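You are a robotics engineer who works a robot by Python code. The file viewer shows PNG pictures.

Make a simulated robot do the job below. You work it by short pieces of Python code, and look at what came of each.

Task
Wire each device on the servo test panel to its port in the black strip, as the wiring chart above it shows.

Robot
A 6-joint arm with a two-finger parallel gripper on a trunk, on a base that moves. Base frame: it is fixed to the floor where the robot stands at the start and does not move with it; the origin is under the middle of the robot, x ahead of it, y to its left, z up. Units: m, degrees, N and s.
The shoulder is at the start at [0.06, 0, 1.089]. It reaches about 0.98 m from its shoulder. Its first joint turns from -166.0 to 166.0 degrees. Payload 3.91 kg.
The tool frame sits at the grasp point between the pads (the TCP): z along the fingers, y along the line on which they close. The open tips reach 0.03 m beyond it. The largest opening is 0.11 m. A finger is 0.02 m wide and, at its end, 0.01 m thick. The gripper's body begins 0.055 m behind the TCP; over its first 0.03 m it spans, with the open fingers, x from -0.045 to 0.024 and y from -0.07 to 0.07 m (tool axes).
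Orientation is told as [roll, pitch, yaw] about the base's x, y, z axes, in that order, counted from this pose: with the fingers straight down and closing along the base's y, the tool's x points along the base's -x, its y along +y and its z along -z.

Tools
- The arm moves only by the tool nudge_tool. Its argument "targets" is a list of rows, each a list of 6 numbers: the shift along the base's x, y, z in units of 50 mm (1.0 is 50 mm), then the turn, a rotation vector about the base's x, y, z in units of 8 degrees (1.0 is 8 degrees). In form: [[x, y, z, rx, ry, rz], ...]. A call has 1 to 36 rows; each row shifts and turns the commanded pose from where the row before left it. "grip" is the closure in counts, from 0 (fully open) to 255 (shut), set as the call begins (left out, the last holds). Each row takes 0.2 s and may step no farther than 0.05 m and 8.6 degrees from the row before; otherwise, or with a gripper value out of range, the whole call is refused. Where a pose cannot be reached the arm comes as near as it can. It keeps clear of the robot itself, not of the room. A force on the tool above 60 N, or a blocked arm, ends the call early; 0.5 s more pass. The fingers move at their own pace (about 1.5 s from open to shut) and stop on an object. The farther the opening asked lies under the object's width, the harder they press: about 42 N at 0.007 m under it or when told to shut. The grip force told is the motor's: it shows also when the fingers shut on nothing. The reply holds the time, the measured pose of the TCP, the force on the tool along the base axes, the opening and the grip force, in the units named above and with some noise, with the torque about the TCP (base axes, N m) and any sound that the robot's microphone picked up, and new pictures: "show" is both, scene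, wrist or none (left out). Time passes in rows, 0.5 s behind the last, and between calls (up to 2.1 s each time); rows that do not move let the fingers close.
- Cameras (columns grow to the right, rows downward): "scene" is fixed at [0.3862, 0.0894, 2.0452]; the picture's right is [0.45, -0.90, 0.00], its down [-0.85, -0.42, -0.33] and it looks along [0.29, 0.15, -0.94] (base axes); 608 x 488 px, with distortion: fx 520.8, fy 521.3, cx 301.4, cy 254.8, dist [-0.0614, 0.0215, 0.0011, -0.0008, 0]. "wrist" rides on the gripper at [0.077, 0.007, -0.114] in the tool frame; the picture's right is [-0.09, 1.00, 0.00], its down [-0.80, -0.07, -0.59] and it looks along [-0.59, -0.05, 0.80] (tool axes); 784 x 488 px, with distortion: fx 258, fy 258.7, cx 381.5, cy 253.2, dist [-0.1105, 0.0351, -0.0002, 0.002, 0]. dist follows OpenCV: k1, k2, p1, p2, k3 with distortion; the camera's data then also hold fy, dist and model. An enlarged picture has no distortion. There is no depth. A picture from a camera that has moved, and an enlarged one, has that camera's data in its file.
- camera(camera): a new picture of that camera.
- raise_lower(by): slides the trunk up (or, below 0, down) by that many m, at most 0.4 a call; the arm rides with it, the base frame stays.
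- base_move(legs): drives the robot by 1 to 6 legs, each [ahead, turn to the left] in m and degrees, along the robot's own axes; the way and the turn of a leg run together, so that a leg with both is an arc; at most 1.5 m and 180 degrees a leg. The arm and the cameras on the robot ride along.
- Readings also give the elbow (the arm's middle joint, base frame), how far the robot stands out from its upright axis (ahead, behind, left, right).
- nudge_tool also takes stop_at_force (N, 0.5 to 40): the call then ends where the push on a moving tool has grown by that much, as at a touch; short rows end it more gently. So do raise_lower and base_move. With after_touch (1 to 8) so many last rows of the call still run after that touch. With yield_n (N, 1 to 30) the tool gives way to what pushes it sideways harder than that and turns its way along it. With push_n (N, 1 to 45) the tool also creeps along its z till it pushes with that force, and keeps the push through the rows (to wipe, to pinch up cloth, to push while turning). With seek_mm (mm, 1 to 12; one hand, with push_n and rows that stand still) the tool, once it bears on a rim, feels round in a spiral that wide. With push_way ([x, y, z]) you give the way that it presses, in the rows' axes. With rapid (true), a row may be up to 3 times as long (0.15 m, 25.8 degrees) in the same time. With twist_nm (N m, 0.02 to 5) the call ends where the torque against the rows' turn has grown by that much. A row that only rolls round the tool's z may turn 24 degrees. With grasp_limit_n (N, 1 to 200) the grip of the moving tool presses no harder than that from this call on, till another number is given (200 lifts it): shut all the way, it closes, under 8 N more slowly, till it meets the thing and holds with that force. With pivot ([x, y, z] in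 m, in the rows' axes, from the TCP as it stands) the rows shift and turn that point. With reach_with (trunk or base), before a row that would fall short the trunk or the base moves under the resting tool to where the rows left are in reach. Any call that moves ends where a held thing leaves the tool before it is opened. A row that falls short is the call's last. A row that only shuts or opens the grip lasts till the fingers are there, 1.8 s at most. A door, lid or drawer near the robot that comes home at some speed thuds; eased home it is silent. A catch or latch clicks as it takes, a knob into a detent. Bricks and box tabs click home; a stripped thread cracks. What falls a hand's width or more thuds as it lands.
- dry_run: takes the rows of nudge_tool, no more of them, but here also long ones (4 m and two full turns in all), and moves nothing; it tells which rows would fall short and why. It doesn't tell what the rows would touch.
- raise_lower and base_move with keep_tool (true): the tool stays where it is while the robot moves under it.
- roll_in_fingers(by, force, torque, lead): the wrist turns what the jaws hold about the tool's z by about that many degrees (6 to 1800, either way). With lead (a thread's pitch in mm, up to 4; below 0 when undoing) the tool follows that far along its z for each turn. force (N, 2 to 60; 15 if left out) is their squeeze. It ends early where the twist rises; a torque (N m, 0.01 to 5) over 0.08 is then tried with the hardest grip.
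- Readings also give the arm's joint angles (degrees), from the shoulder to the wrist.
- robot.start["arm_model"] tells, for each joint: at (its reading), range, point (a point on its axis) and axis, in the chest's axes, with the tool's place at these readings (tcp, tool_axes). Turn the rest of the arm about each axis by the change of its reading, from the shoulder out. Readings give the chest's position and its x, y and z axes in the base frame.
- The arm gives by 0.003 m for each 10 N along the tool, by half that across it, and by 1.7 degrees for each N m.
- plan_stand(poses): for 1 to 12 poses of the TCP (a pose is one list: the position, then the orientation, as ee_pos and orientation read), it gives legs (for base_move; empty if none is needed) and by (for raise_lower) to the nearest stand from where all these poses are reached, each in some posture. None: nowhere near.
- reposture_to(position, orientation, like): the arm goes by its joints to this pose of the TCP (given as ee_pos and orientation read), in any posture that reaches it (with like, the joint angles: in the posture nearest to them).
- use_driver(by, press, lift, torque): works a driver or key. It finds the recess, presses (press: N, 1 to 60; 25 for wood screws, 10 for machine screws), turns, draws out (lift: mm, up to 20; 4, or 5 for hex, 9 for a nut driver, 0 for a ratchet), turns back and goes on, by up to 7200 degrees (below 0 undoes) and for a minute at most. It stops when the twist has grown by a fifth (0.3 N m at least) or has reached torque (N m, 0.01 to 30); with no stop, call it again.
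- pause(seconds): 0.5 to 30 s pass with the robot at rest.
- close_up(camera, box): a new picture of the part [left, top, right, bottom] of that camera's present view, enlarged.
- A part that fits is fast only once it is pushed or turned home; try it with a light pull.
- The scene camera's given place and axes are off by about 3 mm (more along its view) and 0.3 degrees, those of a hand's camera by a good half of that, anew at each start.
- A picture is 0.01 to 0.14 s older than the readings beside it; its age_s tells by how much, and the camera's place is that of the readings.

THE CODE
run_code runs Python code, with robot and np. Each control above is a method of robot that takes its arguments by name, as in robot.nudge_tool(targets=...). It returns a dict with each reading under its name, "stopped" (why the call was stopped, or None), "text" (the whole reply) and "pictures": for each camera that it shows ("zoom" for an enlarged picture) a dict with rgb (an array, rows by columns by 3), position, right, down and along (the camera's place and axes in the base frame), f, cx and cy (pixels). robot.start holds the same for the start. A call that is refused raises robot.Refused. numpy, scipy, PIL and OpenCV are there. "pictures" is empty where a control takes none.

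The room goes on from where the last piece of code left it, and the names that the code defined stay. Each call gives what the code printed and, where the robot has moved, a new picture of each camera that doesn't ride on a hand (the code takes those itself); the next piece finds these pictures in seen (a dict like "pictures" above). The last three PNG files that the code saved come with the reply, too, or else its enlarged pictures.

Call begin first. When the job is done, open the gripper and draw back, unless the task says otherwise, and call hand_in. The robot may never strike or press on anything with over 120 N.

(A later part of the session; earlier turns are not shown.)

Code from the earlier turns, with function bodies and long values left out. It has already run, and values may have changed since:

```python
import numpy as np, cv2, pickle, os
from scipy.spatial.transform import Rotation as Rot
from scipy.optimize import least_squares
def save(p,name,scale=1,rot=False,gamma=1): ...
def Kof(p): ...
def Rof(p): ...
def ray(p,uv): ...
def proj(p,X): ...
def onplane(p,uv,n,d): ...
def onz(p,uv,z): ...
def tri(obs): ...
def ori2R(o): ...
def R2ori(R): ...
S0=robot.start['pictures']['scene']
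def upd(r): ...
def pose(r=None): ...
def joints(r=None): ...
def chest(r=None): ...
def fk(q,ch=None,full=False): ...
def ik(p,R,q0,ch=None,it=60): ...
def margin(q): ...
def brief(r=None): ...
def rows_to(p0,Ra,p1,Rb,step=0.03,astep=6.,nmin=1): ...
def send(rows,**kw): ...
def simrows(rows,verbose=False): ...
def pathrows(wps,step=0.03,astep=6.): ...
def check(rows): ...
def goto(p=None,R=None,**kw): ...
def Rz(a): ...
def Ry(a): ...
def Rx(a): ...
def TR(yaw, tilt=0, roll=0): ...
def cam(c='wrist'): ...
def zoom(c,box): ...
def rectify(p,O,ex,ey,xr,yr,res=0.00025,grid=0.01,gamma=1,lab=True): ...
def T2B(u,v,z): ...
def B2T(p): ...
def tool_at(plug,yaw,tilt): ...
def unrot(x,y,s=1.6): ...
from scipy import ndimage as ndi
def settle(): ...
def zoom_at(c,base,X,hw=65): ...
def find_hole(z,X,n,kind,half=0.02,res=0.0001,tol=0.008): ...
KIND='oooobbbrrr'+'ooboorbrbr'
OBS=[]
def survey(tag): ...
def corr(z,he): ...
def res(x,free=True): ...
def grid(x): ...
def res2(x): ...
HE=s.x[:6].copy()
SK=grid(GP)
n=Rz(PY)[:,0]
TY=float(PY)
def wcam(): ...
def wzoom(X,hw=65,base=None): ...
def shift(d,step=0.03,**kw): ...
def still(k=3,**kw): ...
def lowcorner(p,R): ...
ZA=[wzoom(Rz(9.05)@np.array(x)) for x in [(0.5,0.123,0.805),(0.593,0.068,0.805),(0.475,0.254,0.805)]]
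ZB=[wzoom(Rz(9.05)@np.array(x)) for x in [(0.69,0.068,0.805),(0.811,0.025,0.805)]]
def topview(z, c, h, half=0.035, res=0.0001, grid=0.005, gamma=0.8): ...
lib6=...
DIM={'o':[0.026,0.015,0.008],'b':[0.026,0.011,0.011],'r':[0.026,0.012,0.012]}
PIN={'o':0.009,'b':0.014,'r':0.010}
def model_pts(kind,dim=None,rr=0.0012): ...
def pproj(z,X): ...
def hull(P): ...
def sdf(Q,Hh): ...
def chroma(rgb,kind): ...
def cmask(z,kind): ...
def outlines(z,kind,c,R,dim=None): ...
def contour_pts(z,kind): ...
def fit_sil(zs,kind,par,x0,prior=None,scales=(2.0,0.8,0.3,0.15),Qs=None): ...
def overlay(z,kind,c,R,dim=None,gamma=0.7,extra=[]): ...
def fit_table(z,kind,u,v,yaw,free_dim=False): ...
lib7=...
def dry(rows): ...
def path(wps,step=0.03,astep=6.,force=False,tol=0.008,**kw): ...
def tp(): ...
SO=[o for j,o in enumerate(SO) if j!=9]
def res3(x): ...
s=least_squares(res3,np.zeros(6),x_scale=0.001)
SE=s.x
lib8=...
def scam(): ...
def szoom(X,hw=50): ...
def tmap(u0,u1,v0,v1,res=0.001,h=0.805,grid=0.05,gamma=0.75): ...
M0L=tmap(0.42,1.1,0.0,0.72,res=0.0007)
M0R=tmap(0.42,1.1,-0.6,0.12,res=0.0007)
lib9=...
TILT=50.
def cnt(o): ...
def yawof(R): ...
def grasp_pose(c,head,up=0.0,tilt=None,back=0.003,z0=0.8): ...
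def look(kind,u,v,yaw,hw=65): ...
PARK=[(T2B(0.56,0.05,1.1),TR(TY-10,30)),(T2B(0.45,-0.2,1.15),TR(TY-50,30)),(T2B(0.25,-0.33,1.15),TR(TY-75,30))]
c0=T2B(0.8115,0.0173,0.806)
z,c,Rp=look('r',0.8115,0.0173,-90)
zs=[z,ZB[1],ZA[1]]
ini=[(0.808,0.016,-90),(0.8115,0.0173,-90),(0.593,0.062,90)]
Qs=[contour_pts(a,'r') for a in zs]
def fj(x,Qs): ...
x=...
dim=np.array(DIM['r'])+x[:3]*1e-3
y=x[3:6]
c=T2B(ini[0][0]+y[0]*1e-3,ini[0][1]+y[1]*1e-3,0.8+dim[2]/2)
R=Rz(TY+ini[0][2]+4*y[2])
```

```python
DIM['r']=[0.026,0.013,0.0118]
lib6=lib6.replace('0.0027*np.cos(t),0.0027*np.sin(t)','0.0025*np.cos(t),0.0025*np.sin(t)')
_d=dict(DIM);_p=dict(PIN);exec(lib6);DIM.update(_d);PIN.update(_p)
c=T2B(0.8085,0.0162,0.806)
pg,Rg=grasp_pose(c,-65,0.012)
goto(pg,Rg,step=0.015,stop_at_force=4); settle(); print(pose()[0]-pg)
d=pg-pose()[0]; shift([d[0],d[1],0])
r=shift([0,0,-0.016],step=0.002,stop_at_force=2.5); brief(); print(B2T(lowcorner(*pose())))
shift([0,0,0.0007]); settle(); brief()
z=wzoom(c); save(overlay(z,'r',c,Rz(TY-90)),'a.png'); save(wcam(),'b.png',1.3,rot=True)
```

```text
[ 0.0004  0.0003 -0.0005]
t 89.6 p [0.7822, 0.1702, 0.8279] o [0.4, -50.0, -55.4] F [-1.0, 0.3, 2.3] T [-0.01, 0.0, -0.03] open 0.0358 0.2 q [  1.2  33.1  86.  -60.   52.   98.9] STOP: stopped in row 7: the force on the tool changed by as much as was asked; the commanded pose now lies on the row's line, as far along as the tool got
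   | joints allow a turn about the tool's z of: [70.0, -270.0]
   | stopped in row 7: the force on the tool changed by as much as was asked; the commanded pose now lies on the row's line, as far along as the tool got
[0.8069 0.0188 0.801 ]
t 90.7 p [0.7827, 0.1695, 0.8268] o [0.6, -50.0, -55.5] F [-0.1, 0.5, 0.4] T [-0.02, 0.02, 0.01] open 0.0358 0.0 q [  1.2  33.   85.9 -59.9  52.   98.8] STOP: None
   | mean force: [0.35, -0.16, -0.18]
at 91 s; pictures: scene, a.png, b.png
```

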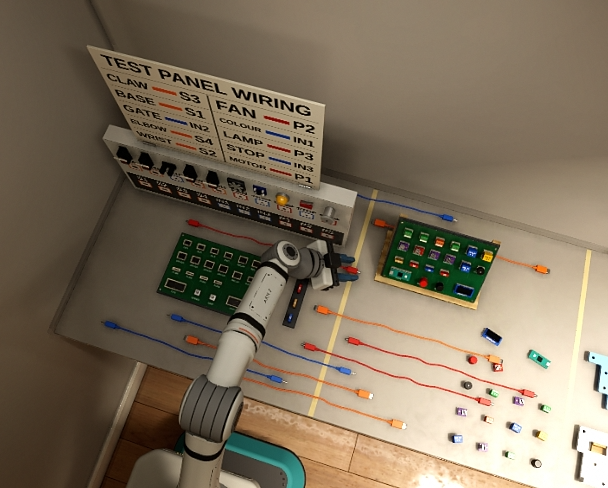

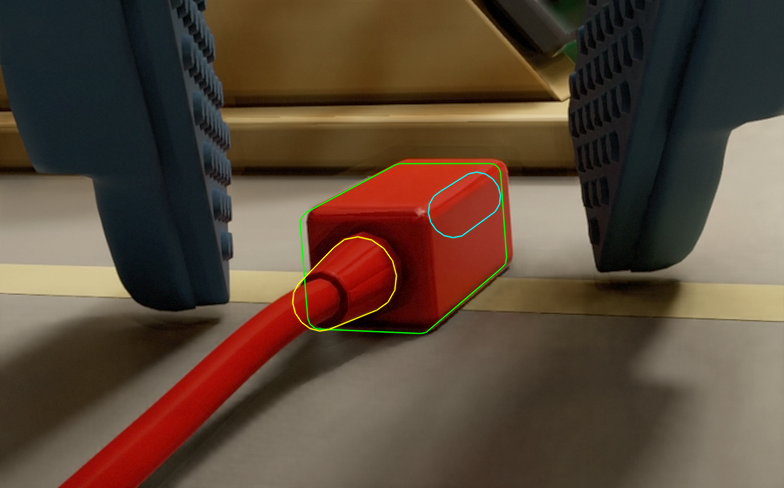

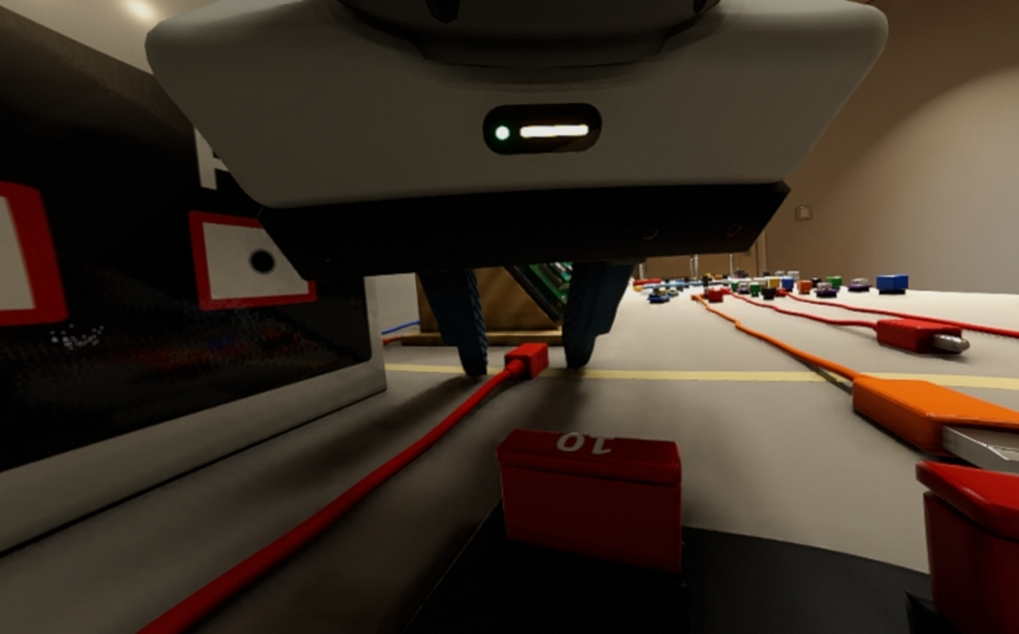

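```python
lib10=r'''
def nominal(kind,tilt=None,back=0.003,gap=0.0005):
    # plug pose in the tool frame for a grasp off the bench
    p,R=grasp_pose(np.zeros(3),-TY,gap,tilt,back,z0=0)
    return R.T@(np.array([0,0,DIM[kind][2]/2])-p),R.T
def inhand(kind,init=None,show=None,sd=(2.,1.,1.5,3.,5.,3.)):
    ct,Rt=init or nominal(kind)
    r=settle(); p,R=pose(); c0=p+R@ct; Rp=R@Rt
    z=wzoom(c0)
    def par(x): return c0+Rp@x[:3]*1e-3,Rp@Rot.from_euler('xyz',x[3:6]*3,degrees=True).as_matrix(),None
    sdv=np.array(sd)/np.array([1,1,1,3,3,3])
    x,ni,rms=fit_sil([z],kind,par,np.zeros(6),prior=lambda x:x/sdv*0.1,scales=(1.0,0.5,0.25,0.12))
    c,Rn,_=par(x)
    print('in hand: d(mm)',x[:3].round(2),'rpy',(x[3:]*3).round(1),ni,'%.3f'%rms,'open',r['opening'],r['finger_force'])
    im=overlay(z,kind,c,Rn)
    if show: save(im,show)
    return (R.T@(c-p),R.T@Rn),im
'''
exec(lib10)
shift([0,0,0.0005])
still(1,grip=255); still(3); brief()
shift([0,0,0.03],step=0.01)
H,im=inhand('r',show='a.png'); brief()
z=szoom(pose()[0]); p,R=pose(); save(overlay(z,'r',p+R@H[0],R@H[1]),'b.png',1.3)
```

```text
t 92.6 p [0.7814, 0.1696, 0.8277] o [0.6, -50.0, -55.5] F [0.9, -0.4, 0.1] T [0.02, -0.01, -0.01] open 0.0116 41.9 q [  1.2  33.   85.8 -59.8  52.   98.6] STOP: None
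   | mean force: [-0.15, -0.05, 0.43]
   | joints allow a turn about the tool's z of: [70.0, -270.0]
in hand: d(mm) [ 6.02 -0.58 -0.14] rpy [ 0.6 -6.8 -0.4] 122 0.148 open 0.0116 42.1
t 94.2 p [0.7832, 0.1693, 0.8574] o [0.6, -50.0, -55.5] F [0.1, 0.2, -0.3] T [-0.01, -0.04, 0.01] open 0.0116 42.1 q [  1.2  31.4  83.7 -57.4  54.   94.6] STOP: None
   | mean force: [0.23, -0.22, -0.21]
at 94 s; pictures: scene, a.png, b.png
```

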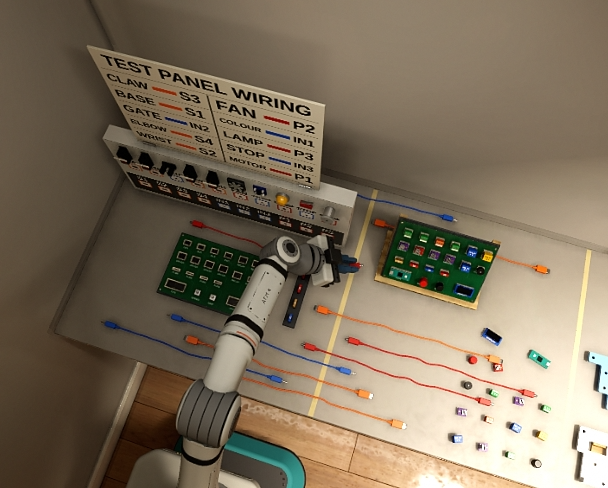

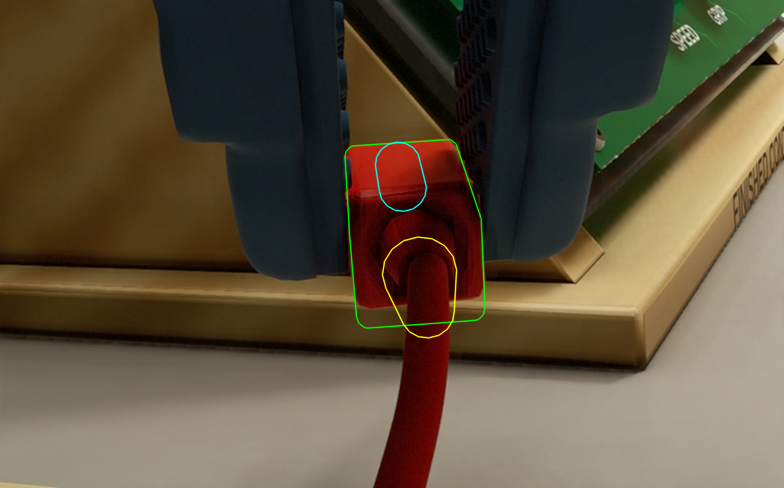

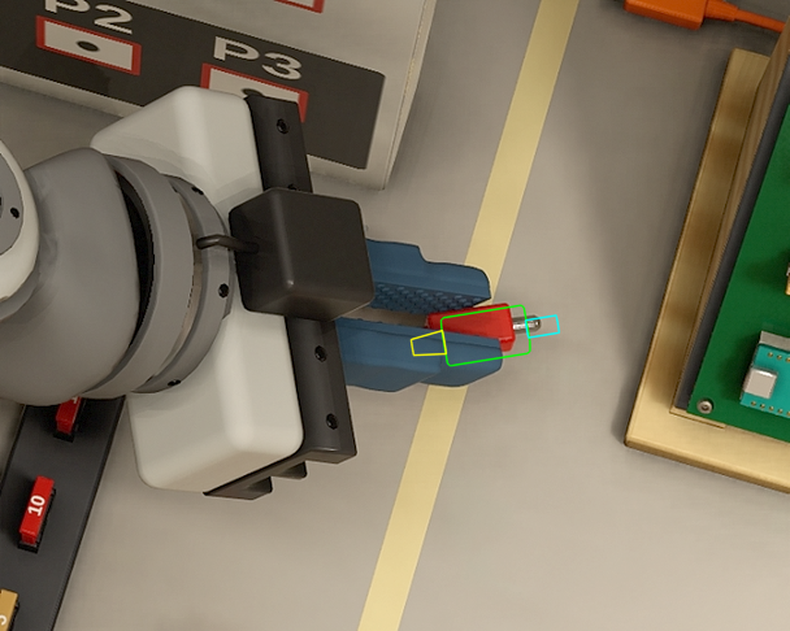

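```python
lib11=r'''
def chroma(rgb,kind):
    a=cv2.GaussianBlur(np.asarray(rgb).astype('float32'),(0,0),0.8);R,G,B=a[...,0],a[...,1],a[...,2]
    if kind=='b': return (B-R+0.1*G)*((B-G)>0.38*B)
    c=R-G-0.12*R
    if kind=='o': return c*(G-B>0.1*R)*(R-B>0.55*R)
    return c*(G-B<0.14*R)*(R-G>0.38*R)
def cmask(z,kind):
    c=chroma(z['rgb'],kind); mx=ndi.maximum_filter(c,size=5)
    return (c>0.45*mx)&(c>7)
def body_pts(z,kind,c,rmm=2.5,nofinger=True):
    m=cmask(z,kind); m=ndi.binary_opening(ndi.binary_closing(m,iterations=2),iterations=2)
    k=((c-z['position'])@Rof(z))[2]/z['f']*1000; r=rmm/k
    core=ndi.distance_transform_edt(m)>r; dd=ndi.distance_transform_edt(~core)
    cs,_=cv2.findContours(m.astype('uint8'),cv2.RETR_LIST,cv2.CHAIN_APPROX_NONE)
    Q=np.concatenate([a.reshape(-1,2)[::2] for a in cs if len(a)>60])
    Q=Q[dd[Q[:,1],Q[:,0]]<r+1.5]
    if nofinger:
        a=cv2.GaussianBlur(np.asarray(z['rgb']).astype('float32'),(0,0),1.0)
        fing=(a[...,2]>a[...,0]*1.0)&(a[...,2]>10)&~ndi.binary_dilation(m,iterations=3)&(a[...,2]<2.2*a[...,1])
        fing=ndi.binary_opening(fing,iterations=2); df=ndi.distance_transform_edt(~fing)
        Q=Q[df[Q[:,1],Q[:,0]]>9]
    return Q.astype(float)
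def inhand(kind,init=None,show=None,sd=(0.7,1.,1.5,3.,6.,1.),z=None,dx=0.):
    ct,Rt=init or nominal(kind)
    r=settle(); p,R=pose(); Rp=R@Rt; c0=p+R@ct+Rp[:,0]*dx
    z=z or wzoom(c0)
    def par(x): return c0+Rp@x[:3]*1e-3,Rp@Rot.from_euler('xyz',x[3:6]*3,degrees=True).as_matrix(),None
    sdv=np.array(sd)/np.array([1,1,1,3,3,3]); Q=body_pts(z,kind,c0); k=((c0-z['position'])@Rof(z))[2]/z['f']*1000
    def dist(x,Q):
        c,Rn,_=par(x); return (sdf(Q,hull(pproj(z,c+model_pts(kind)[0]@Rn.T)))+0.5)*k
    Q=Q[np.abs(dist(np.zeros(6),Q))<5]
    best=None
    for x0 in ([0,0,0,0,0,0],[0,0,1.5,0,0,0],[0,0,-1.5,0,0,0],[0,0,0,0,1.5,0],[0,0,0,0,-1.5,0]):
        x=np.array(x0,float)
        for sc in (0.8,0.3,0.12):
            s=least_squares(lambda x:np.r_[dist(x,Q),x/sdv*0.25],x,loss=(lambda zz:np.array([np.where(np.arange(len(zz))<len(Q),f,g) for f,g in ((np.log1p(zz),zz),(1/(1+zz),np.ones_like(zz)),(-1/(1+zz)**2,np.zeros_like(zz)))])),f_scale=sc,max_nfev=20); x=s.x
        if best is None or s.cost<best[0]: best=(s.cost,x)
    x=best[1]; d=dist(x,Q); inl=np.abs(d)<0.3
    c,Rn,_=par(x)
    print('in hand: d(mm)',x[:3].round(2),'rpy',(x[3:]*3).round(1),'inl %d/%d'%(inl.sum(),len(Q)),'%.3f'%np.sqrt((d[inl]**2).mean()),'open',r['opening'],r['finger_force'])
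    im=overlay(z,kind,c,Rn)[::-1,::-1].copy()
    for q,i in zip(Q,inl): im[int(q[1]),int(q[0])]=(255,255,255) if i else (255,0,255)
    im=im[::-1,::-1]
    if show: save(im,show)
    return (R.T@(c-p),R.T@Rn),im
'''
exec(lib11)
H,im=inhand('r'); save(im[60:400,200:640],'a.png',2.2)
z=szoom(pose()[0]); p,R=pose(); save(overlay(z,'r',p+R@H[0],R@H[1])[150:350,300:500],'b.png',3)
```

```text
in hand: d(mm) [ 0.37 -0.05  2.26] rpy [-1.2  0.9 -0.3] inl 99/129 0.089 open 0.0116 41.8
at 95 s; pictures: scene, a.png, b.png
```

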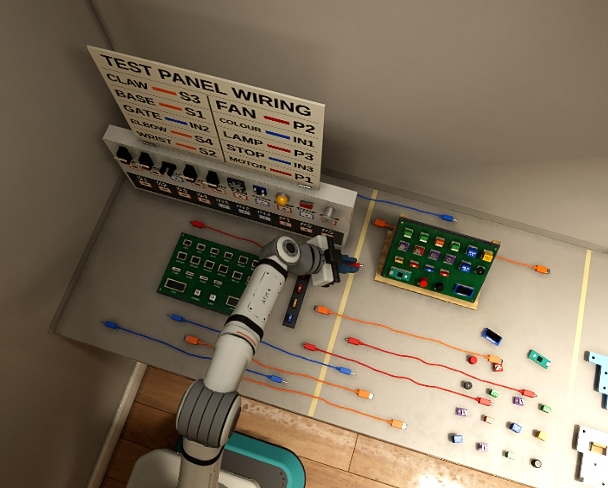

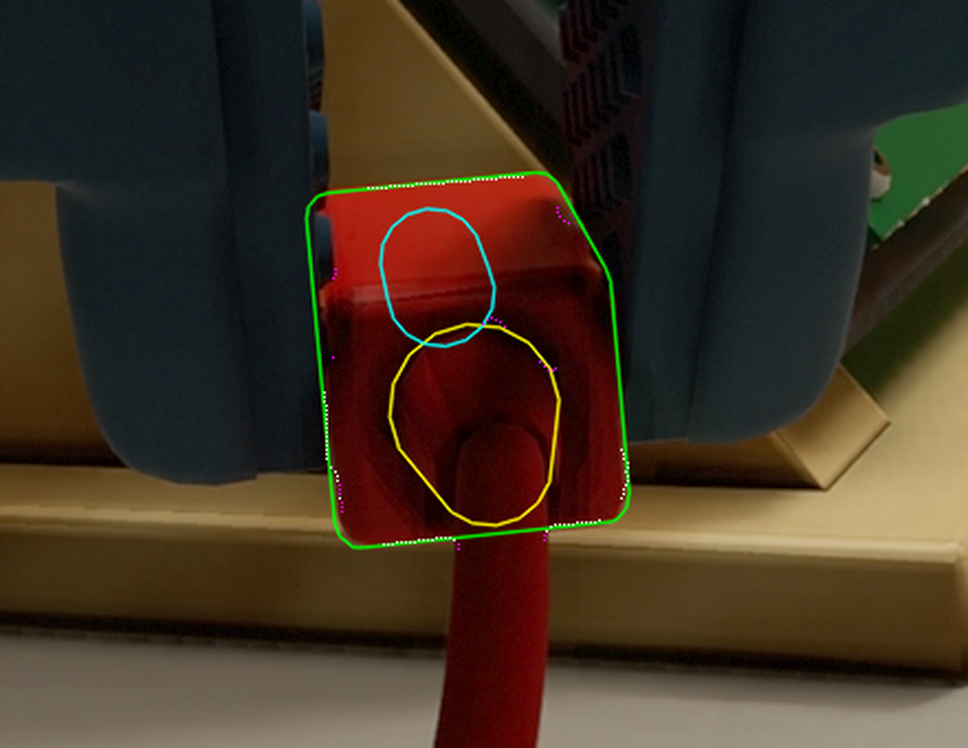

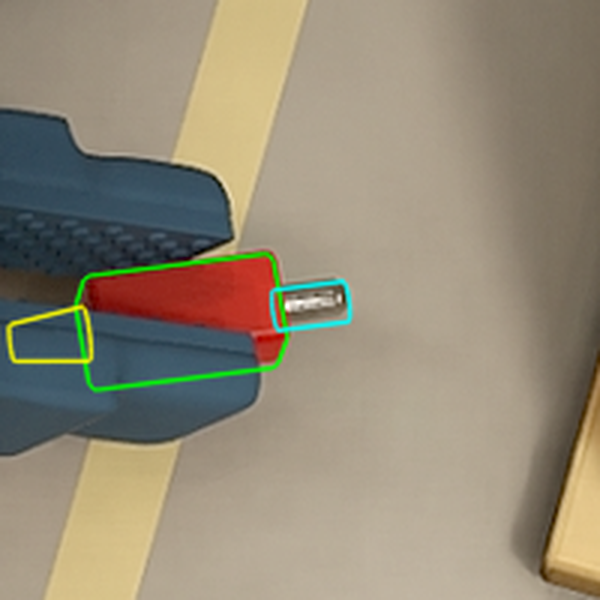

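```python
lib12=r'''
def held(H,u,v,z,head,tilt):
    R=TR(TY+head,tilt); return T2B(u,v,z)-R@H[0],R
def plugnow(H):
    p,R=pose(); return p+R@H[0],R@H[1]
def trunk(z):
    d=z-chest()[0][2]
    if abs(d)>0.01:
        r=upd(robot.raise_lower(by=float(d),keep_tool=True))
        if r['stopped']: brief(r); raise RuntimeError('trunk')
'''
exec(lib12)
path([held(H,0.79,0.04,0.89,-50,50),held(H,0.775,0.12,0.96,-20,52),held(H,0.77,0.22,1.06,0,60)],step=0.02,astep=4)
settle(); brief(); save(wcam(),'a.png',1.3,rot=True); save(zoom('scene',[150,150,400,350]),'b.png',1.5)
```

```text
t 99.4 p [0.6978, 0.3472, 1.0759] o [-0.5, -59.8, 10.2] F [0.2, 0.0, 0.3] T [0.01, 0.01, -0.01] open 0.0116 42.0 q [-4.4  2.8 94.4 -8.7 23.4  9.7] STOP: None
   | mean force: [-0.42, 0.08, -0.06]
at 100 s; pictures: scene, a.png, b.png
```

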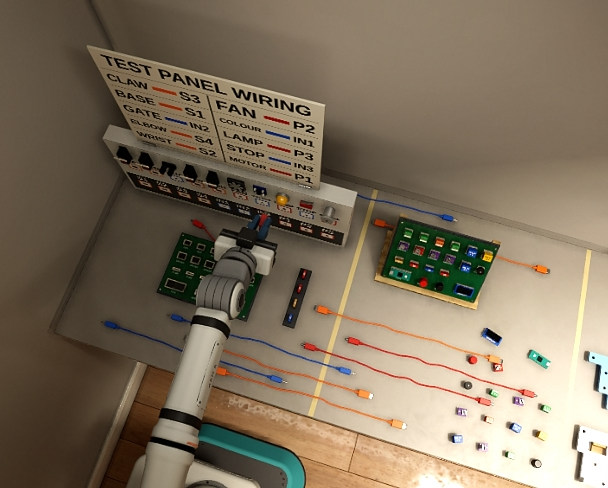

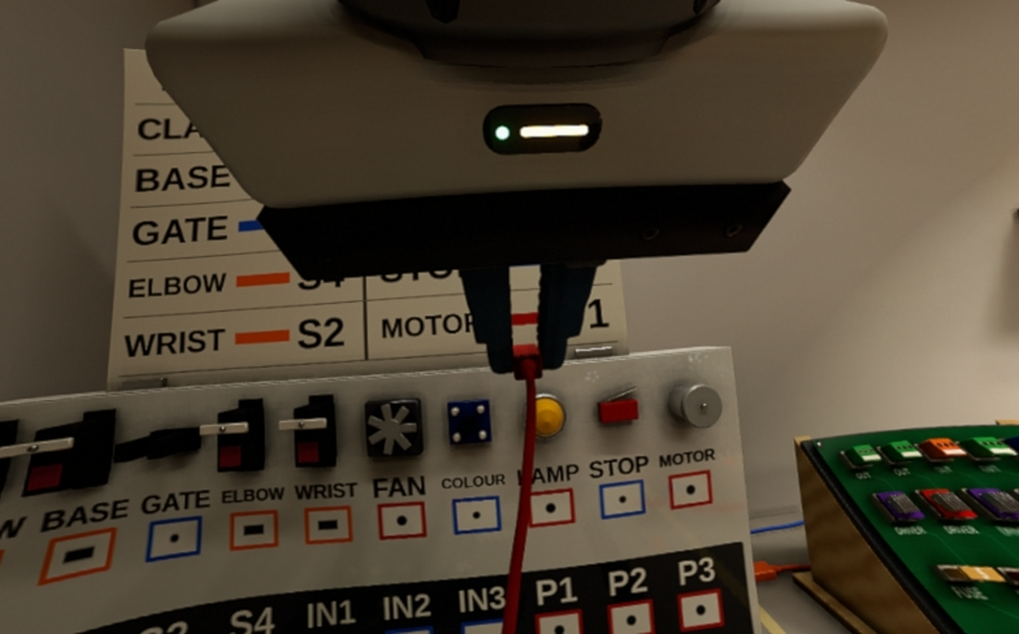

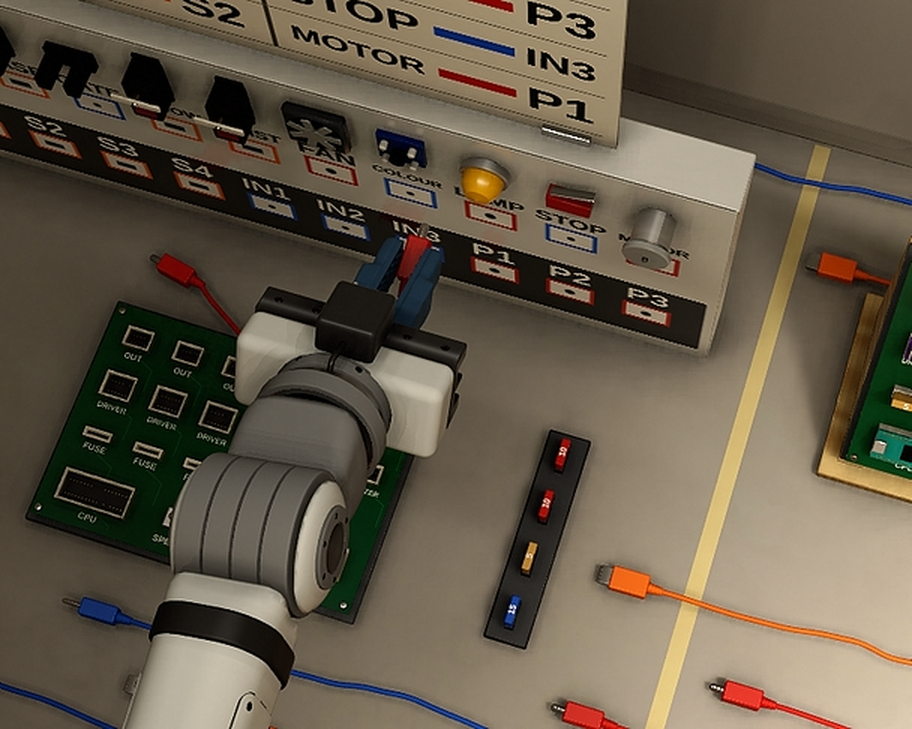

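```python
path([held(H,0.79,0.32,1.16,0,65),held(H,0.80,0.37,1.23,0,70)],step=0.02,astep=4)
trunk(0.90); brief()
path([held(H,0.80,0.38,1.33,0,70)],step=0.015,astep=4)
settle(); brief(); save(wcam(),'a.png',1.0,rot=True); save(zoom('scene',[100,150,350,350]),'b.png',1.5)
```

```text
t 104.7 p [0.6982, 0.4955, 1.2412] o [0.2, -70.1, 9.6] F [0.0, 0.4, -0.2] T [0.0, 0.0, -0.03] open 0.0116 42.4 q [-22.4   9.3  83.2 -49.5  27.6  53.9] STOP: None
t 107.3 p [0.6988, 0.5077, 1.3419] o [0.1, -70.1, 9.6] F [0.6, 0.0, -0.1] T [0.0, -0.01, -0.04] open 0.0116 41.6 q [-23.6  13.8  61.4 -33.9  41.4  35.1] STOP: None
   | mean force: [-0.41, -0.04, 0.11]
at 108 s; pictures: scene, a.png, b.png
```

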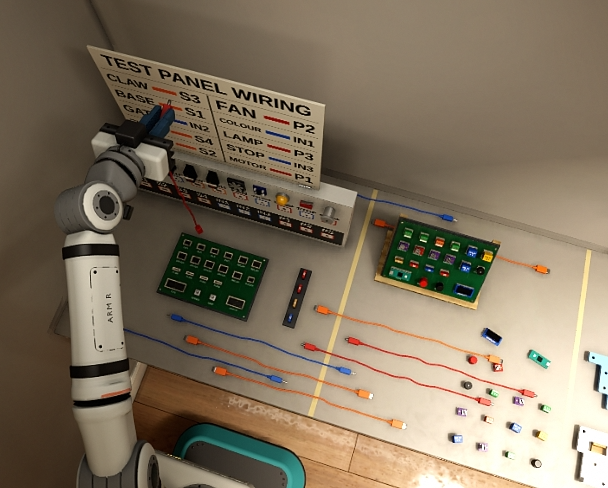

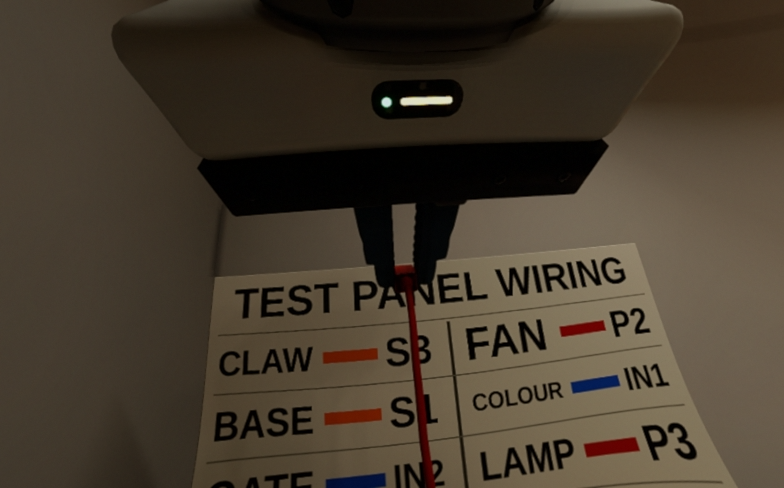

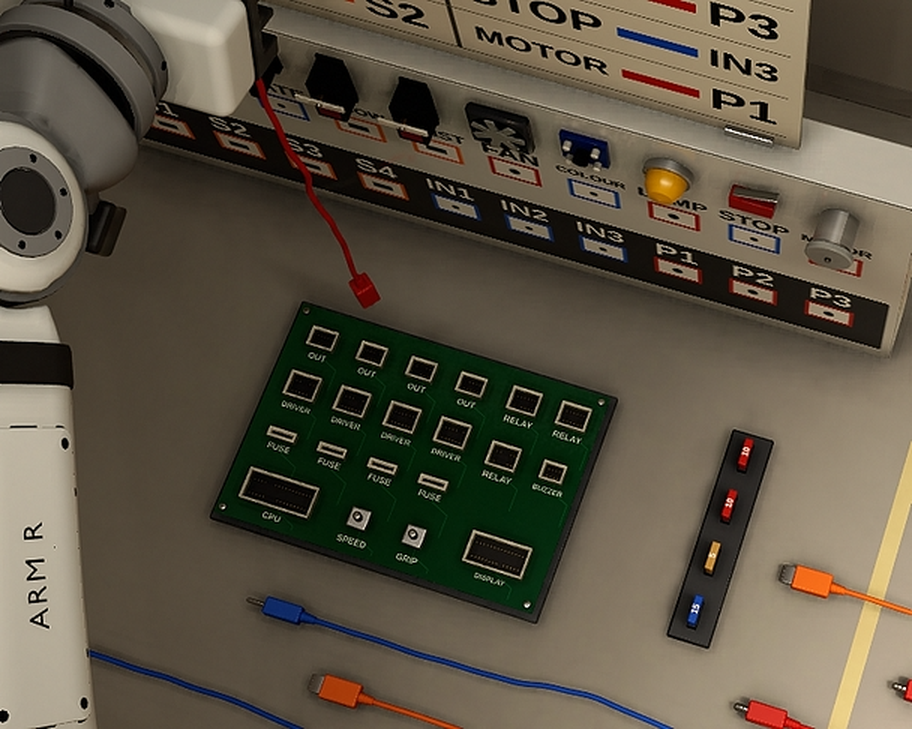

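```python
print(B2T(onz(corr(S0,SE),(200,229.5),0.91)),B2T(plugnow(H)[0]))
path([held(H,0.77,0.1,1.33,-20,75),held(H,0.774,-0.235,1.31,-50,80)],step=0.018,astep=4)
robot.pause(seconds=2); settle(); brief(); save(zoom('scene',[330,200,560,385]),'b.png',1.5)
```

```text
[0.7649 0.3876 0.91  ] [0.8007 0.3805 1.3306]
t 117.8 p [0.7834, -0.0814, 1.3185] o [0.2, -79.8, -40.2] F [-0.2, 0.1, -0.5] T [0.04, 0.0, 0.02] open 0.0116 42.1 q [ 27.   22.7  58.  -49.3  29.6  49.5] STOP: None
   | mean force: [0.0, -0.15, -0.23]
at 118 s; pictures: scene, b.png
```

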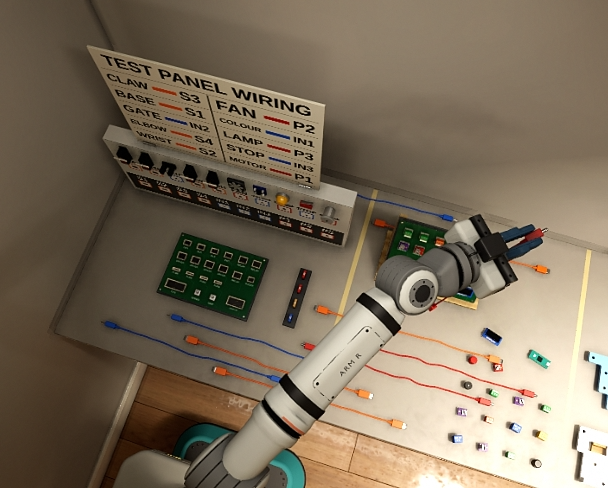

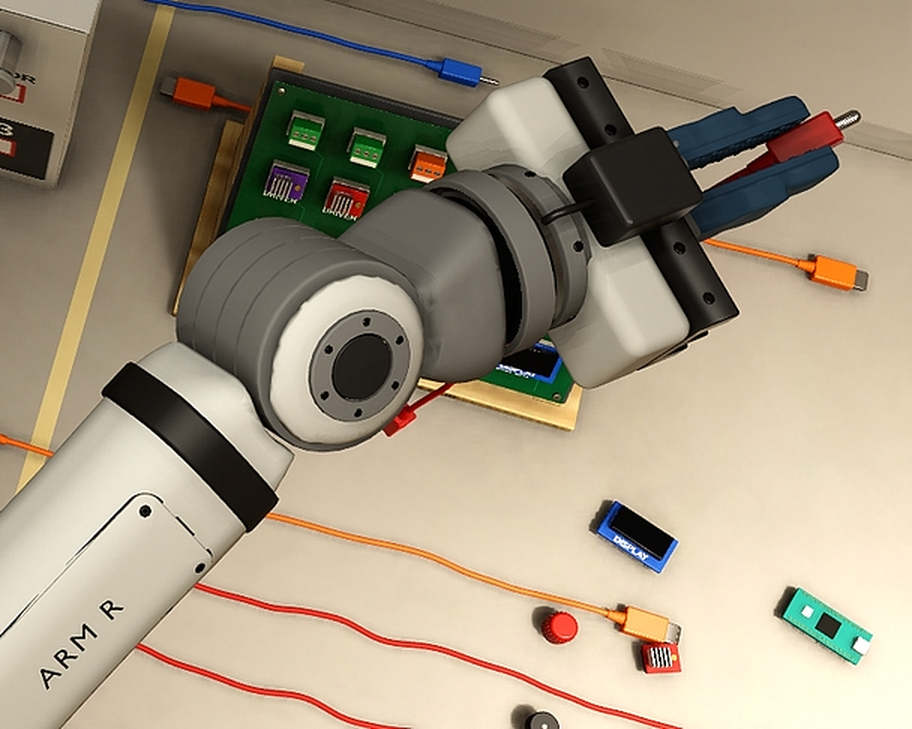

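```python
z=zoom('scene',[400,280,500,360]); save(z,'a.png')
path([held(H,0.768,-0.25,1.25,-50,78)],step=0.01); robot.pause(seconds=1)
path([held(H,0.768,-0.22,1.21,-48,74),held(H,0.768,-0.14,1.13,-40,68)],step=0.012,astep=3)
settle(); brief(); save(zoom('scene',[330,200,560,385]),'b.png',1.5)
```

```text
t 126.9 p [0.7607, 0.0047, 1.1422] o [-1.0, -67.9, -29.4] F [0.0, -0.1, -0.8] T [-0.03, 0.01, -0.03] open 0.0116 42.4 q [ 22.2  14.3  90.7 -64.3  18.1  69.6] STOP: None
   | mean force: [0.14, -0.02, -0.35]
at 127 s; pictures: scene, a.png, b.png
```

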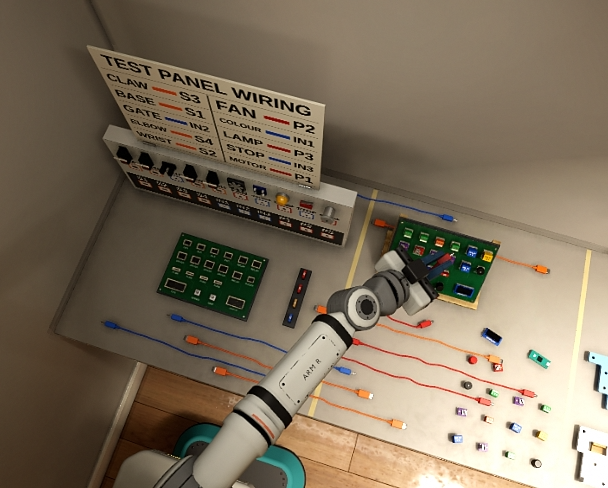

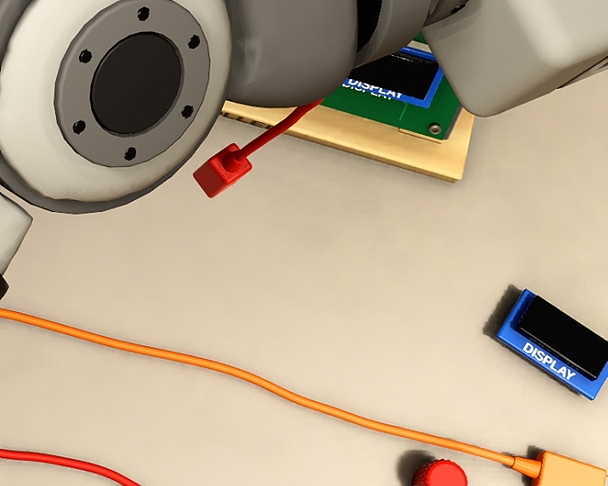

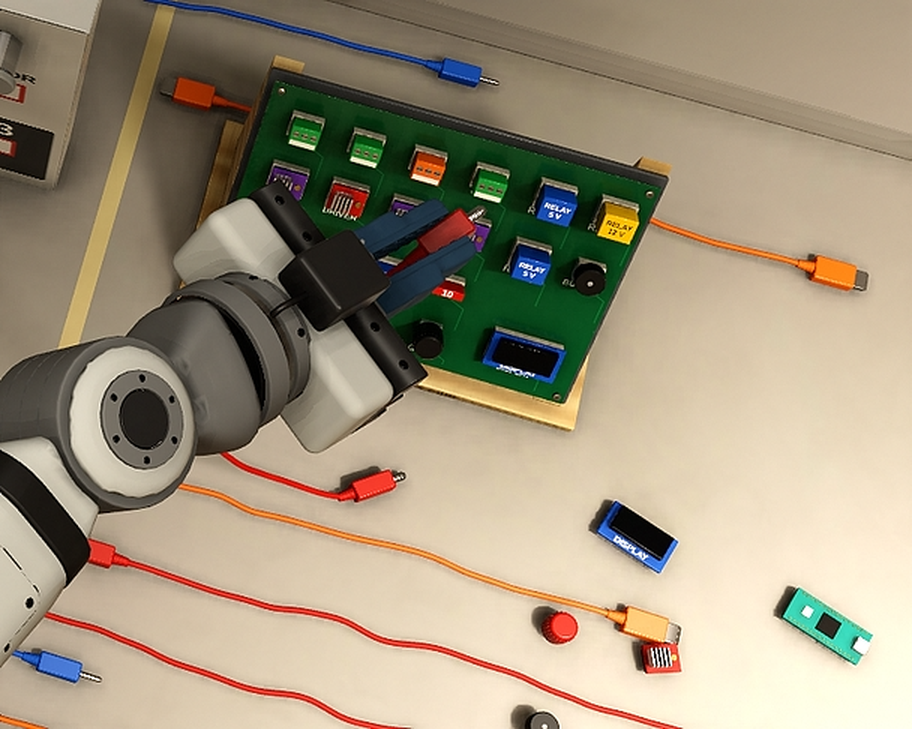

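```python
trunk(0.75)
lib13=r'''
def ins_pose(H,kind,i,gap,off=(0,0),sock=None):
    # tool pose that puts the pin's tip `gap` before socket i, axis along the panel's normal
    S_=SK[i] if sock is None else sock
    Rp=Rz(TY); R=Rp@H[1].T
    c=S_-Rp[:,0]*(gap+PIN[kind]+DIM[kind][0]/2)+Rp[:,1]*off[0]+Rp[:,2]*off[1]
    return c-R@H[0],R
'''
exec(lib13)
path([held(H,0.79,-0.03,1.02,-20,58),held(H,0.80,0.07,0.92,0,50),ins_pose(H,'r',9,0.03)],step=0.015,astep=3)
H2,im=inhand('r',H); brief(); save(im,'a.png'); save(wcam(),'b.png',1.3,rot=True); save(zoom('scene',[280,190,480,350]),'c.png',1.5)
```

```text
in hand: d(mm) [ 0.55  1.25 -1.84] rpy [ 0.6 -1.  -0.1] inl 115/132 0.066 open 0.0116 42.0
t 135.6 p [0.7577, 0.2318, 0.873] o [2.0, -51.0, 8.7] F [-0.8, 0.9, 0.7] T [0.0, 0.0, -0.02] open 0.0116 42.0 q [ 10.9  15.7  99.5  35.   17.4 -40.3] STOP: None
   | mean force: [0.13, -0.02, 0.39]
at 136 s; pictures: scene, a.png, b.png, c.png
```

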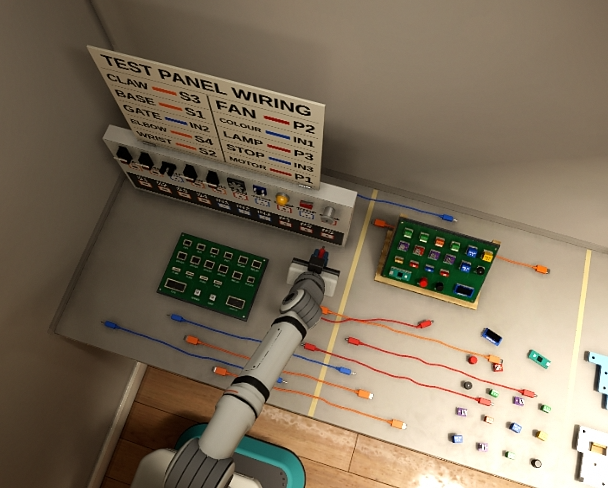

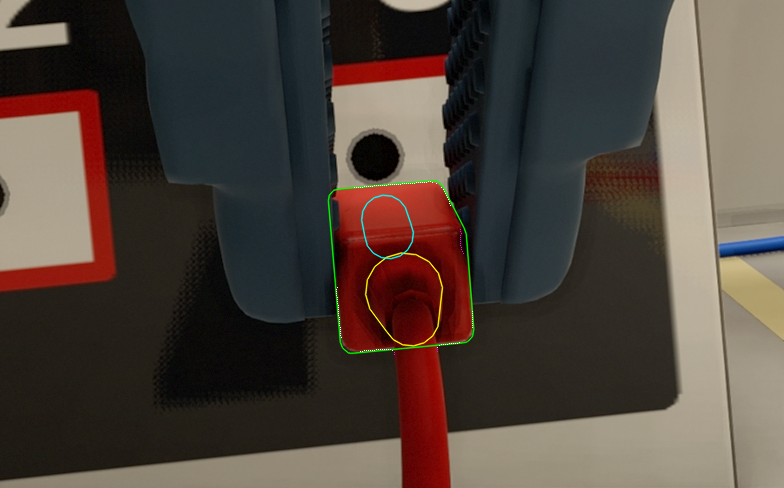

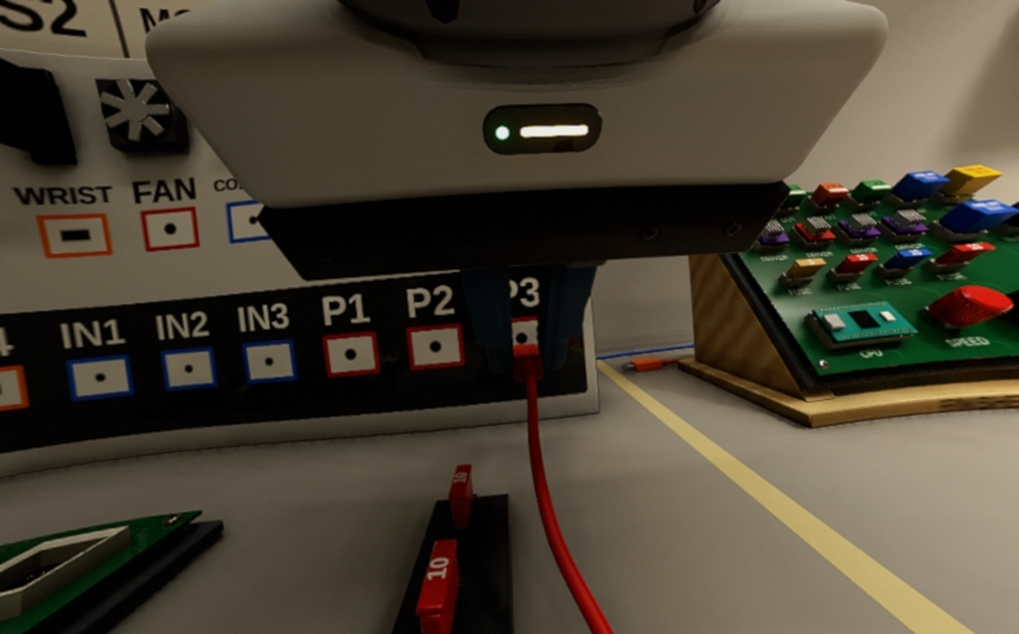

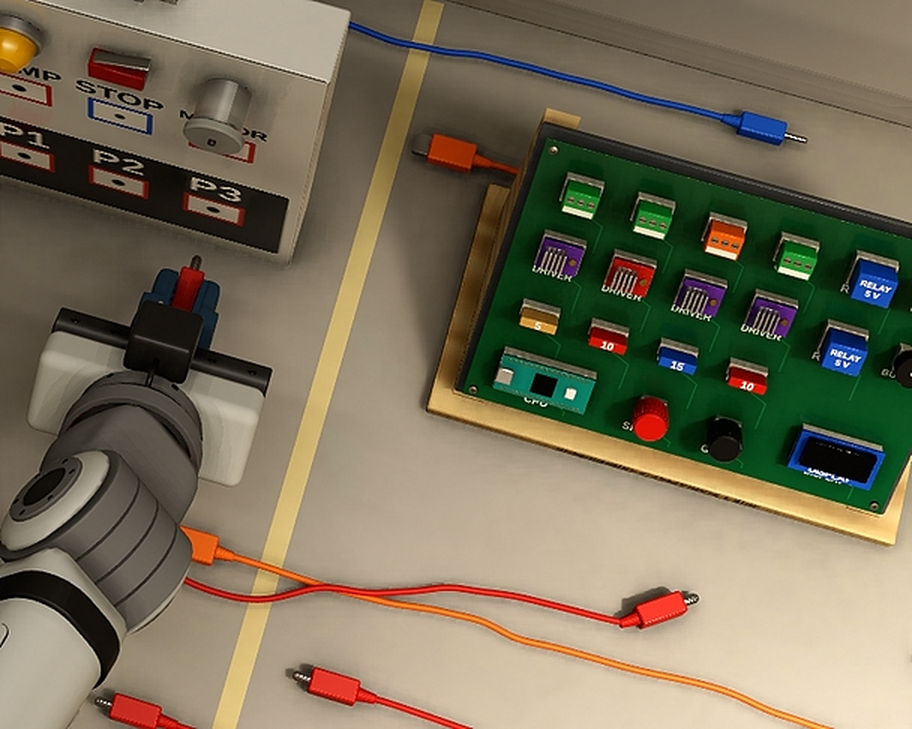

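```python
seen_t=set()
for tag,i,z,uv,(p,R) in OBS:
    if tag in seen_t: continue
    seen_t.add(tag); print(tag,(R.T@(z['position']-p)*1000).round(2),np.degrees(Rot.from_matrix(R.T@Rof(z)).as_rotvec()).round(2))
for k in range(3):
    r=settle(); p,R=pose(); z=cam(); print((R.T@(z['position']-p)*1000).round(2),np.degrees(Rot.from_matrix(R.T@Rof(z)).as_rotvec()).round(2),p,z['position'])
```

```text
0 [  76.2     6.03 -116.03] [-27.5  -30.15  91.6 ]
1 [  74.64    6.41 -114.42] [-27.59 -30.29  91.49]
2 [  76.35    5.85 -114.94] [-27.59 -30.27  91.43]
3 [  76.05    6.55 -112.45] [-27.59 -30.26  91.51]
4 [  76.9     6.75 -114.41] [-27.72 -30.24  91.41]
5 [  76.4     7.17 -115.28] [-27.67 -30.    91.55]
6 [  75.15    5.88 -114.12] [-27.65 -30.15  91.59]
7 [  76.57    8.96 -115.06] [-27.41 -30.2   91.46]
8 [  77.39    6.29 -114.04] [-27.6  -30.34  91.41]
9 [  76.12    5.21 -113.6 ] [-27.62 -30.22  91.45]
10 [  77.17    7.63 -115.39] [-27.55 -30.29  91.4 ]
[  76.63    7.28 -114.94] [-27.63 -30.15  91.5 ] [0.7577 0.2318 0.8731] [0.6211 0.2142 0.886 ]
[  76.55    7.28 -115.  ] [-27.62 -30.15  91.5 ] [0.7577 0.2318 0.873 ] [0.6211 0.2142 0.886 ]
[  76.55    7.28 -115.  ] [-27.62 -30.15  91.5 ] [0.7577 0.2318 0.873 ] [0.6211 0.2142 0.886 ]
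at 137 s; pictures: scene
```

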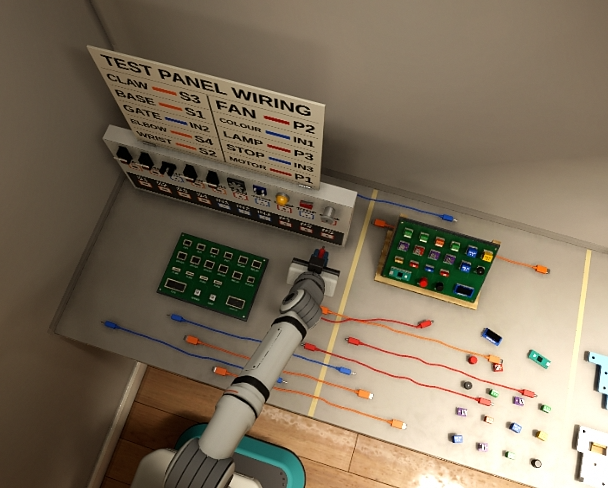

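```python
ms=[];rs=[];seen_t=set()
for tag,i,z,uv,(p,R) in OBS:
    if tag in seen_t: continue
    seen_t.add(tag); z=corr(z,HE); ms.append(R.T@(z['position']-p)); rs.append(R.T@Rof(z))
MP=np.mean(ms,0); MR=Rot.from_matrix(rs).mean().as_matrix(); print(MP)
lib14=r'''
def cpose(z):
    R=Rof(z)@MR.T; return np.array(z['position'])-R@MP,R
def inhand(kind,init=None,show=None,sd=(0.7,1.,1.5,3.,6.,1.),dx=0.,quiet=False):
    ct,Rt=init or nominal(kind)
    r=settle(); p,R=pose(); z=wzoom(p+R@ct); p,R=cpose(z); Rp=R@Rt; c0=p+R@ct+Rp[:,0]*dx
    def par(x): return c0+Rp@x[:3]*1e-3,Rp@Rot.from_euler('xyz',x[3:6]*3,degrees=True).as_matrix(),None
    sdv=np.array(sd)/np.array([1,1,1,3,3,3]); Q=body_pts(z,kind,c0); k=((c0-z['position'])@Rof(z))[2]/z['f']*1000
    body=model_pts(kind)[0]
    def dist(x,Q):
        c,Rn,_=par(x); return (sdf(Q,hull(pproj(z,c+body@Rn.T)))+0.5)*k
    Q=Q[np.abs(dist(np.zeros(6),Q))<4]
    best=None
    for x0 in ([0,0,0,0,0,0],[0,0,1.5,0,0,0],[0,0,-1.5,0,0,0],[0,0,0,0,1.5,0],[0,0,0,0,-1.5,0]):
        x=np.array(x0,float)
        for sc in (0.6,0.25,0.12):
            s=least_squares(lambda x:np.r_[dist(x,Q),x/sdv*0.25],x,loss=(lambda zz:np.array([np.where(np.arange(len(zz))<len(Q),f,g) for f,g in ((np.log1p(zz),zz),(1/(1+zz),np.ones_like(zz)),(-1/(1+zz)**2,np.zeros_like(zz)))])),f_scale=sc,max_nfev=20); x=s.x
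        if best is None or s.cost<best[0]: best=(s.cost,x)
    x=best[1]; d=dist(x,Q); inl=np.abs(d)<0.3
    c,Rn,_=par(x)
    print('in hand: d(mm)',x[:3].round(2),'rpy',(x[3:]*3).round(1),'inl %d/%d'%(inl.sum(),len(Q)),'%.3f'%np.sqrt((d[inl]**2).mean()),'open',r['opening'],r['finger_force'])
    im=overlay(z,kind,c,Rn)[::-1,::-1].copy()
    for q,i in zip(Q,inl): im[int(q[1]),int(q[0])]=(255,255,255) if i else (255,0,255)
    im=im[::-1,::-1]
    if show: save(im,show)
    return (R.T@(c-p),R.T@Rn),im
def find_hole(z,X,n,kind,half=0.02,res=0.0001,tol=0.005):
    ex=np.cross(n,[0,0,1.]); ey=np.array([0,0,-1.])
    im=rectify(z,X,ex,ey,(-half,half),(-half*0.75,half*0.75),res=res,grid=0).astype(float)
    g=im.mean(2); c=np.array(g.shape)//2
    hi=np.percentile(g[c[0]-70:c[0]+70,c[1]-100:c[1]+100],90)
    m=ndi.binary_opening(g<hi*0.35,iterations=3)
    lab,nn=ndi.label(m); best=None
    W,Hh={'o':(0.0134,0.0059),'b':(0.0047,0.0046),'r':(0.0067,0.0066)}[kind]
    for i,sl in enumerate(ndi.find_objects(lab)):
        k=lab==i+1; sz=((sl[1].stop-sl[1].start)*res,(sl[0].stop-sl[0].start)*res)
        if abs(sz[0]-W)>0.0006 or abs(sz[1]-Hh)>0.0006: continue
        A=k.sum()*res*res
        if abs(A/(W*Hh*(0.97 if kind=='o' else 0.76))-1)>0.17: continue
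        cy,cx=ndi.center_of_mass(k); o=np.array([cx*res-half,cy*res-half*0.75])
        if np.linalg.norm(o)<tol and (best is None or np.linalg.norm(o)<best[0]): best=(np.linalg.norm(o),X+o[0]*ex+o[1]*ey,A,sz)
    return best
USED=set()
def see_socket(i,span=2):
    base=cam(); obs=[]
    for j in sorted(range(20),key=lambda j:np.linalg.norm(SK[j]-SK[i])):
        if j in USED or np.linalg.norm(SK[j]-SK[i])>0.054*span+0.01: continue
        uv=proj(base,SK[j])
        if not(20<uv[0]<764 and 15<uv[1]<290): continue
        z=wzoom(SK[j],base=base); b=find_hole(z,SK[j],n,KIND[j])
        if b is not None: obs.append((j,z,b[1]))
        if len(obs)>=3: break
    if not obs: return None,corr(base,HE),[]
    def f(x):
        out=[]
        for j,z,X in obs:
            v=X-z['position']; v/=np.linalg.norm(v); d=SK[j]+x*1e-3-z['position']
            out+=list((d-v*(d@v))*1000/0.1)
        return np.r_[out,x/0.8]
    s=least_squares(f,np.zeros(3))
    return SK[i]+s.x*1e-3,obs[0][1],[(j,(B2T(X-SK[j])[1:]*1000).round(2).tolist()) for j,z,X in obs]
def tipof(H,kind,z):
    p,R=cpose(z); return p+R@(H[0]+H[1][:,0]*(DIM[kind][0]/2+PIN[kind])),R@H[1]
def offset(H,kind,i,span=2):
    settle(); S_,z,info=see_socket(i,span)
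    tip,Rp=tipof(H,kind,z)
    if S_ is None: print('no hole seen'); return None,Rp
    e=B2T(S_-tip); print('socket - tip (mm)',(e*1000).round(2),'plug rpy',Rot.from_matrix(Rz(-TY)@Rp).as_euler('xyz',degrees=True).round(1),info)
    return e,Rp
def turn_about(Rw,X):
    p,R=pose(); p1=X+Rw@(p-X)
    return send(rows_to(p,R,p1,Rw@R,0.02,3))
'''
exec(lib14)
H,im=inhand('r',sd=(0.7,1,1.5,3,6,0.3)); save(im,'a.png')
e,Rp=offset(H,'r',9)
```

```text
[ 0.0761  0.0083 -0.1142]
in hand: d(mm) [0.78 0.41 0.53] rpy [-0.5  0.1 -0. ] inl 109/127 0.068 open 0.0116 41.3
socket - tip (mm) [29.04 -0.59  3.24] plug rpy [ 0.8 -0.9  0.4] [(9, [0.79, -0.25]), (8, [1.13, -0.13]), (7, [1.45, -0.16])]
at 138 s; pictures: scene, a.png
```

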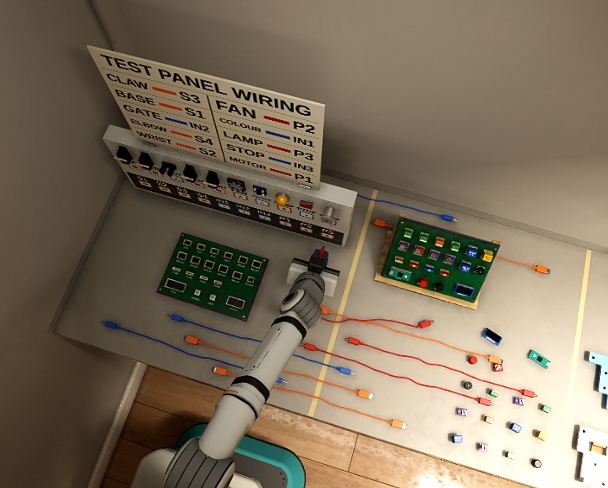

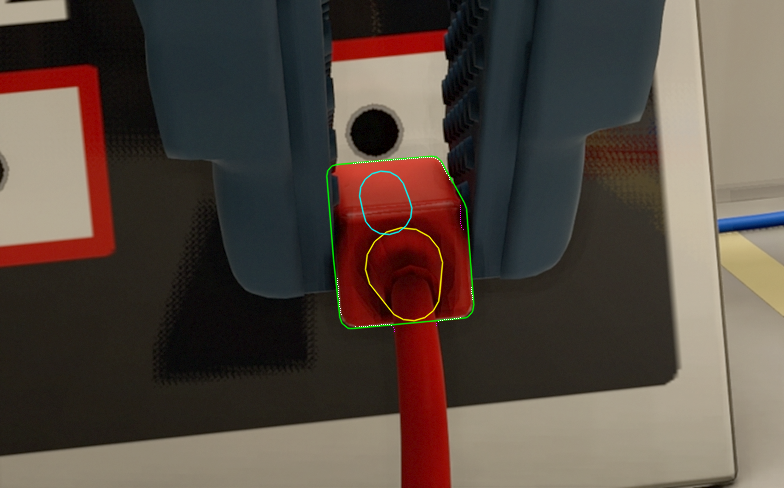

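```python
def tshift(d,**kw): return shift(Rz(TY)@np.array(d),**kw)
tip,_=tipof(H,'r',wcam())
turn_about(Rz(TY)@Rp.T,tip)
tshift(e-[0.004,0,0],step=0.008)
e,Rp=offset(H,'r',9)
tshift([0,e[1],e[2]]); e,Rp=offset(H,'r',9)
z=szoom(SK[9]); save(z,'a.png',1.3)
```

```text
socket - tip (mm) [ 4.3  -0.19  0.03] plug rpy [-0.  -0.  -0.2] [(8, [0.44, -0.16]), (7, [0.37, -0.14])]
socket - tip (mm) [ 4.3  -0.24 -0.26] plug rpy [-0.  -0.  -0.2] [(8, [0.41, -0.25]), (7, [0.33, -0.22])]
at 141 s; pictures: scene, a.png
```

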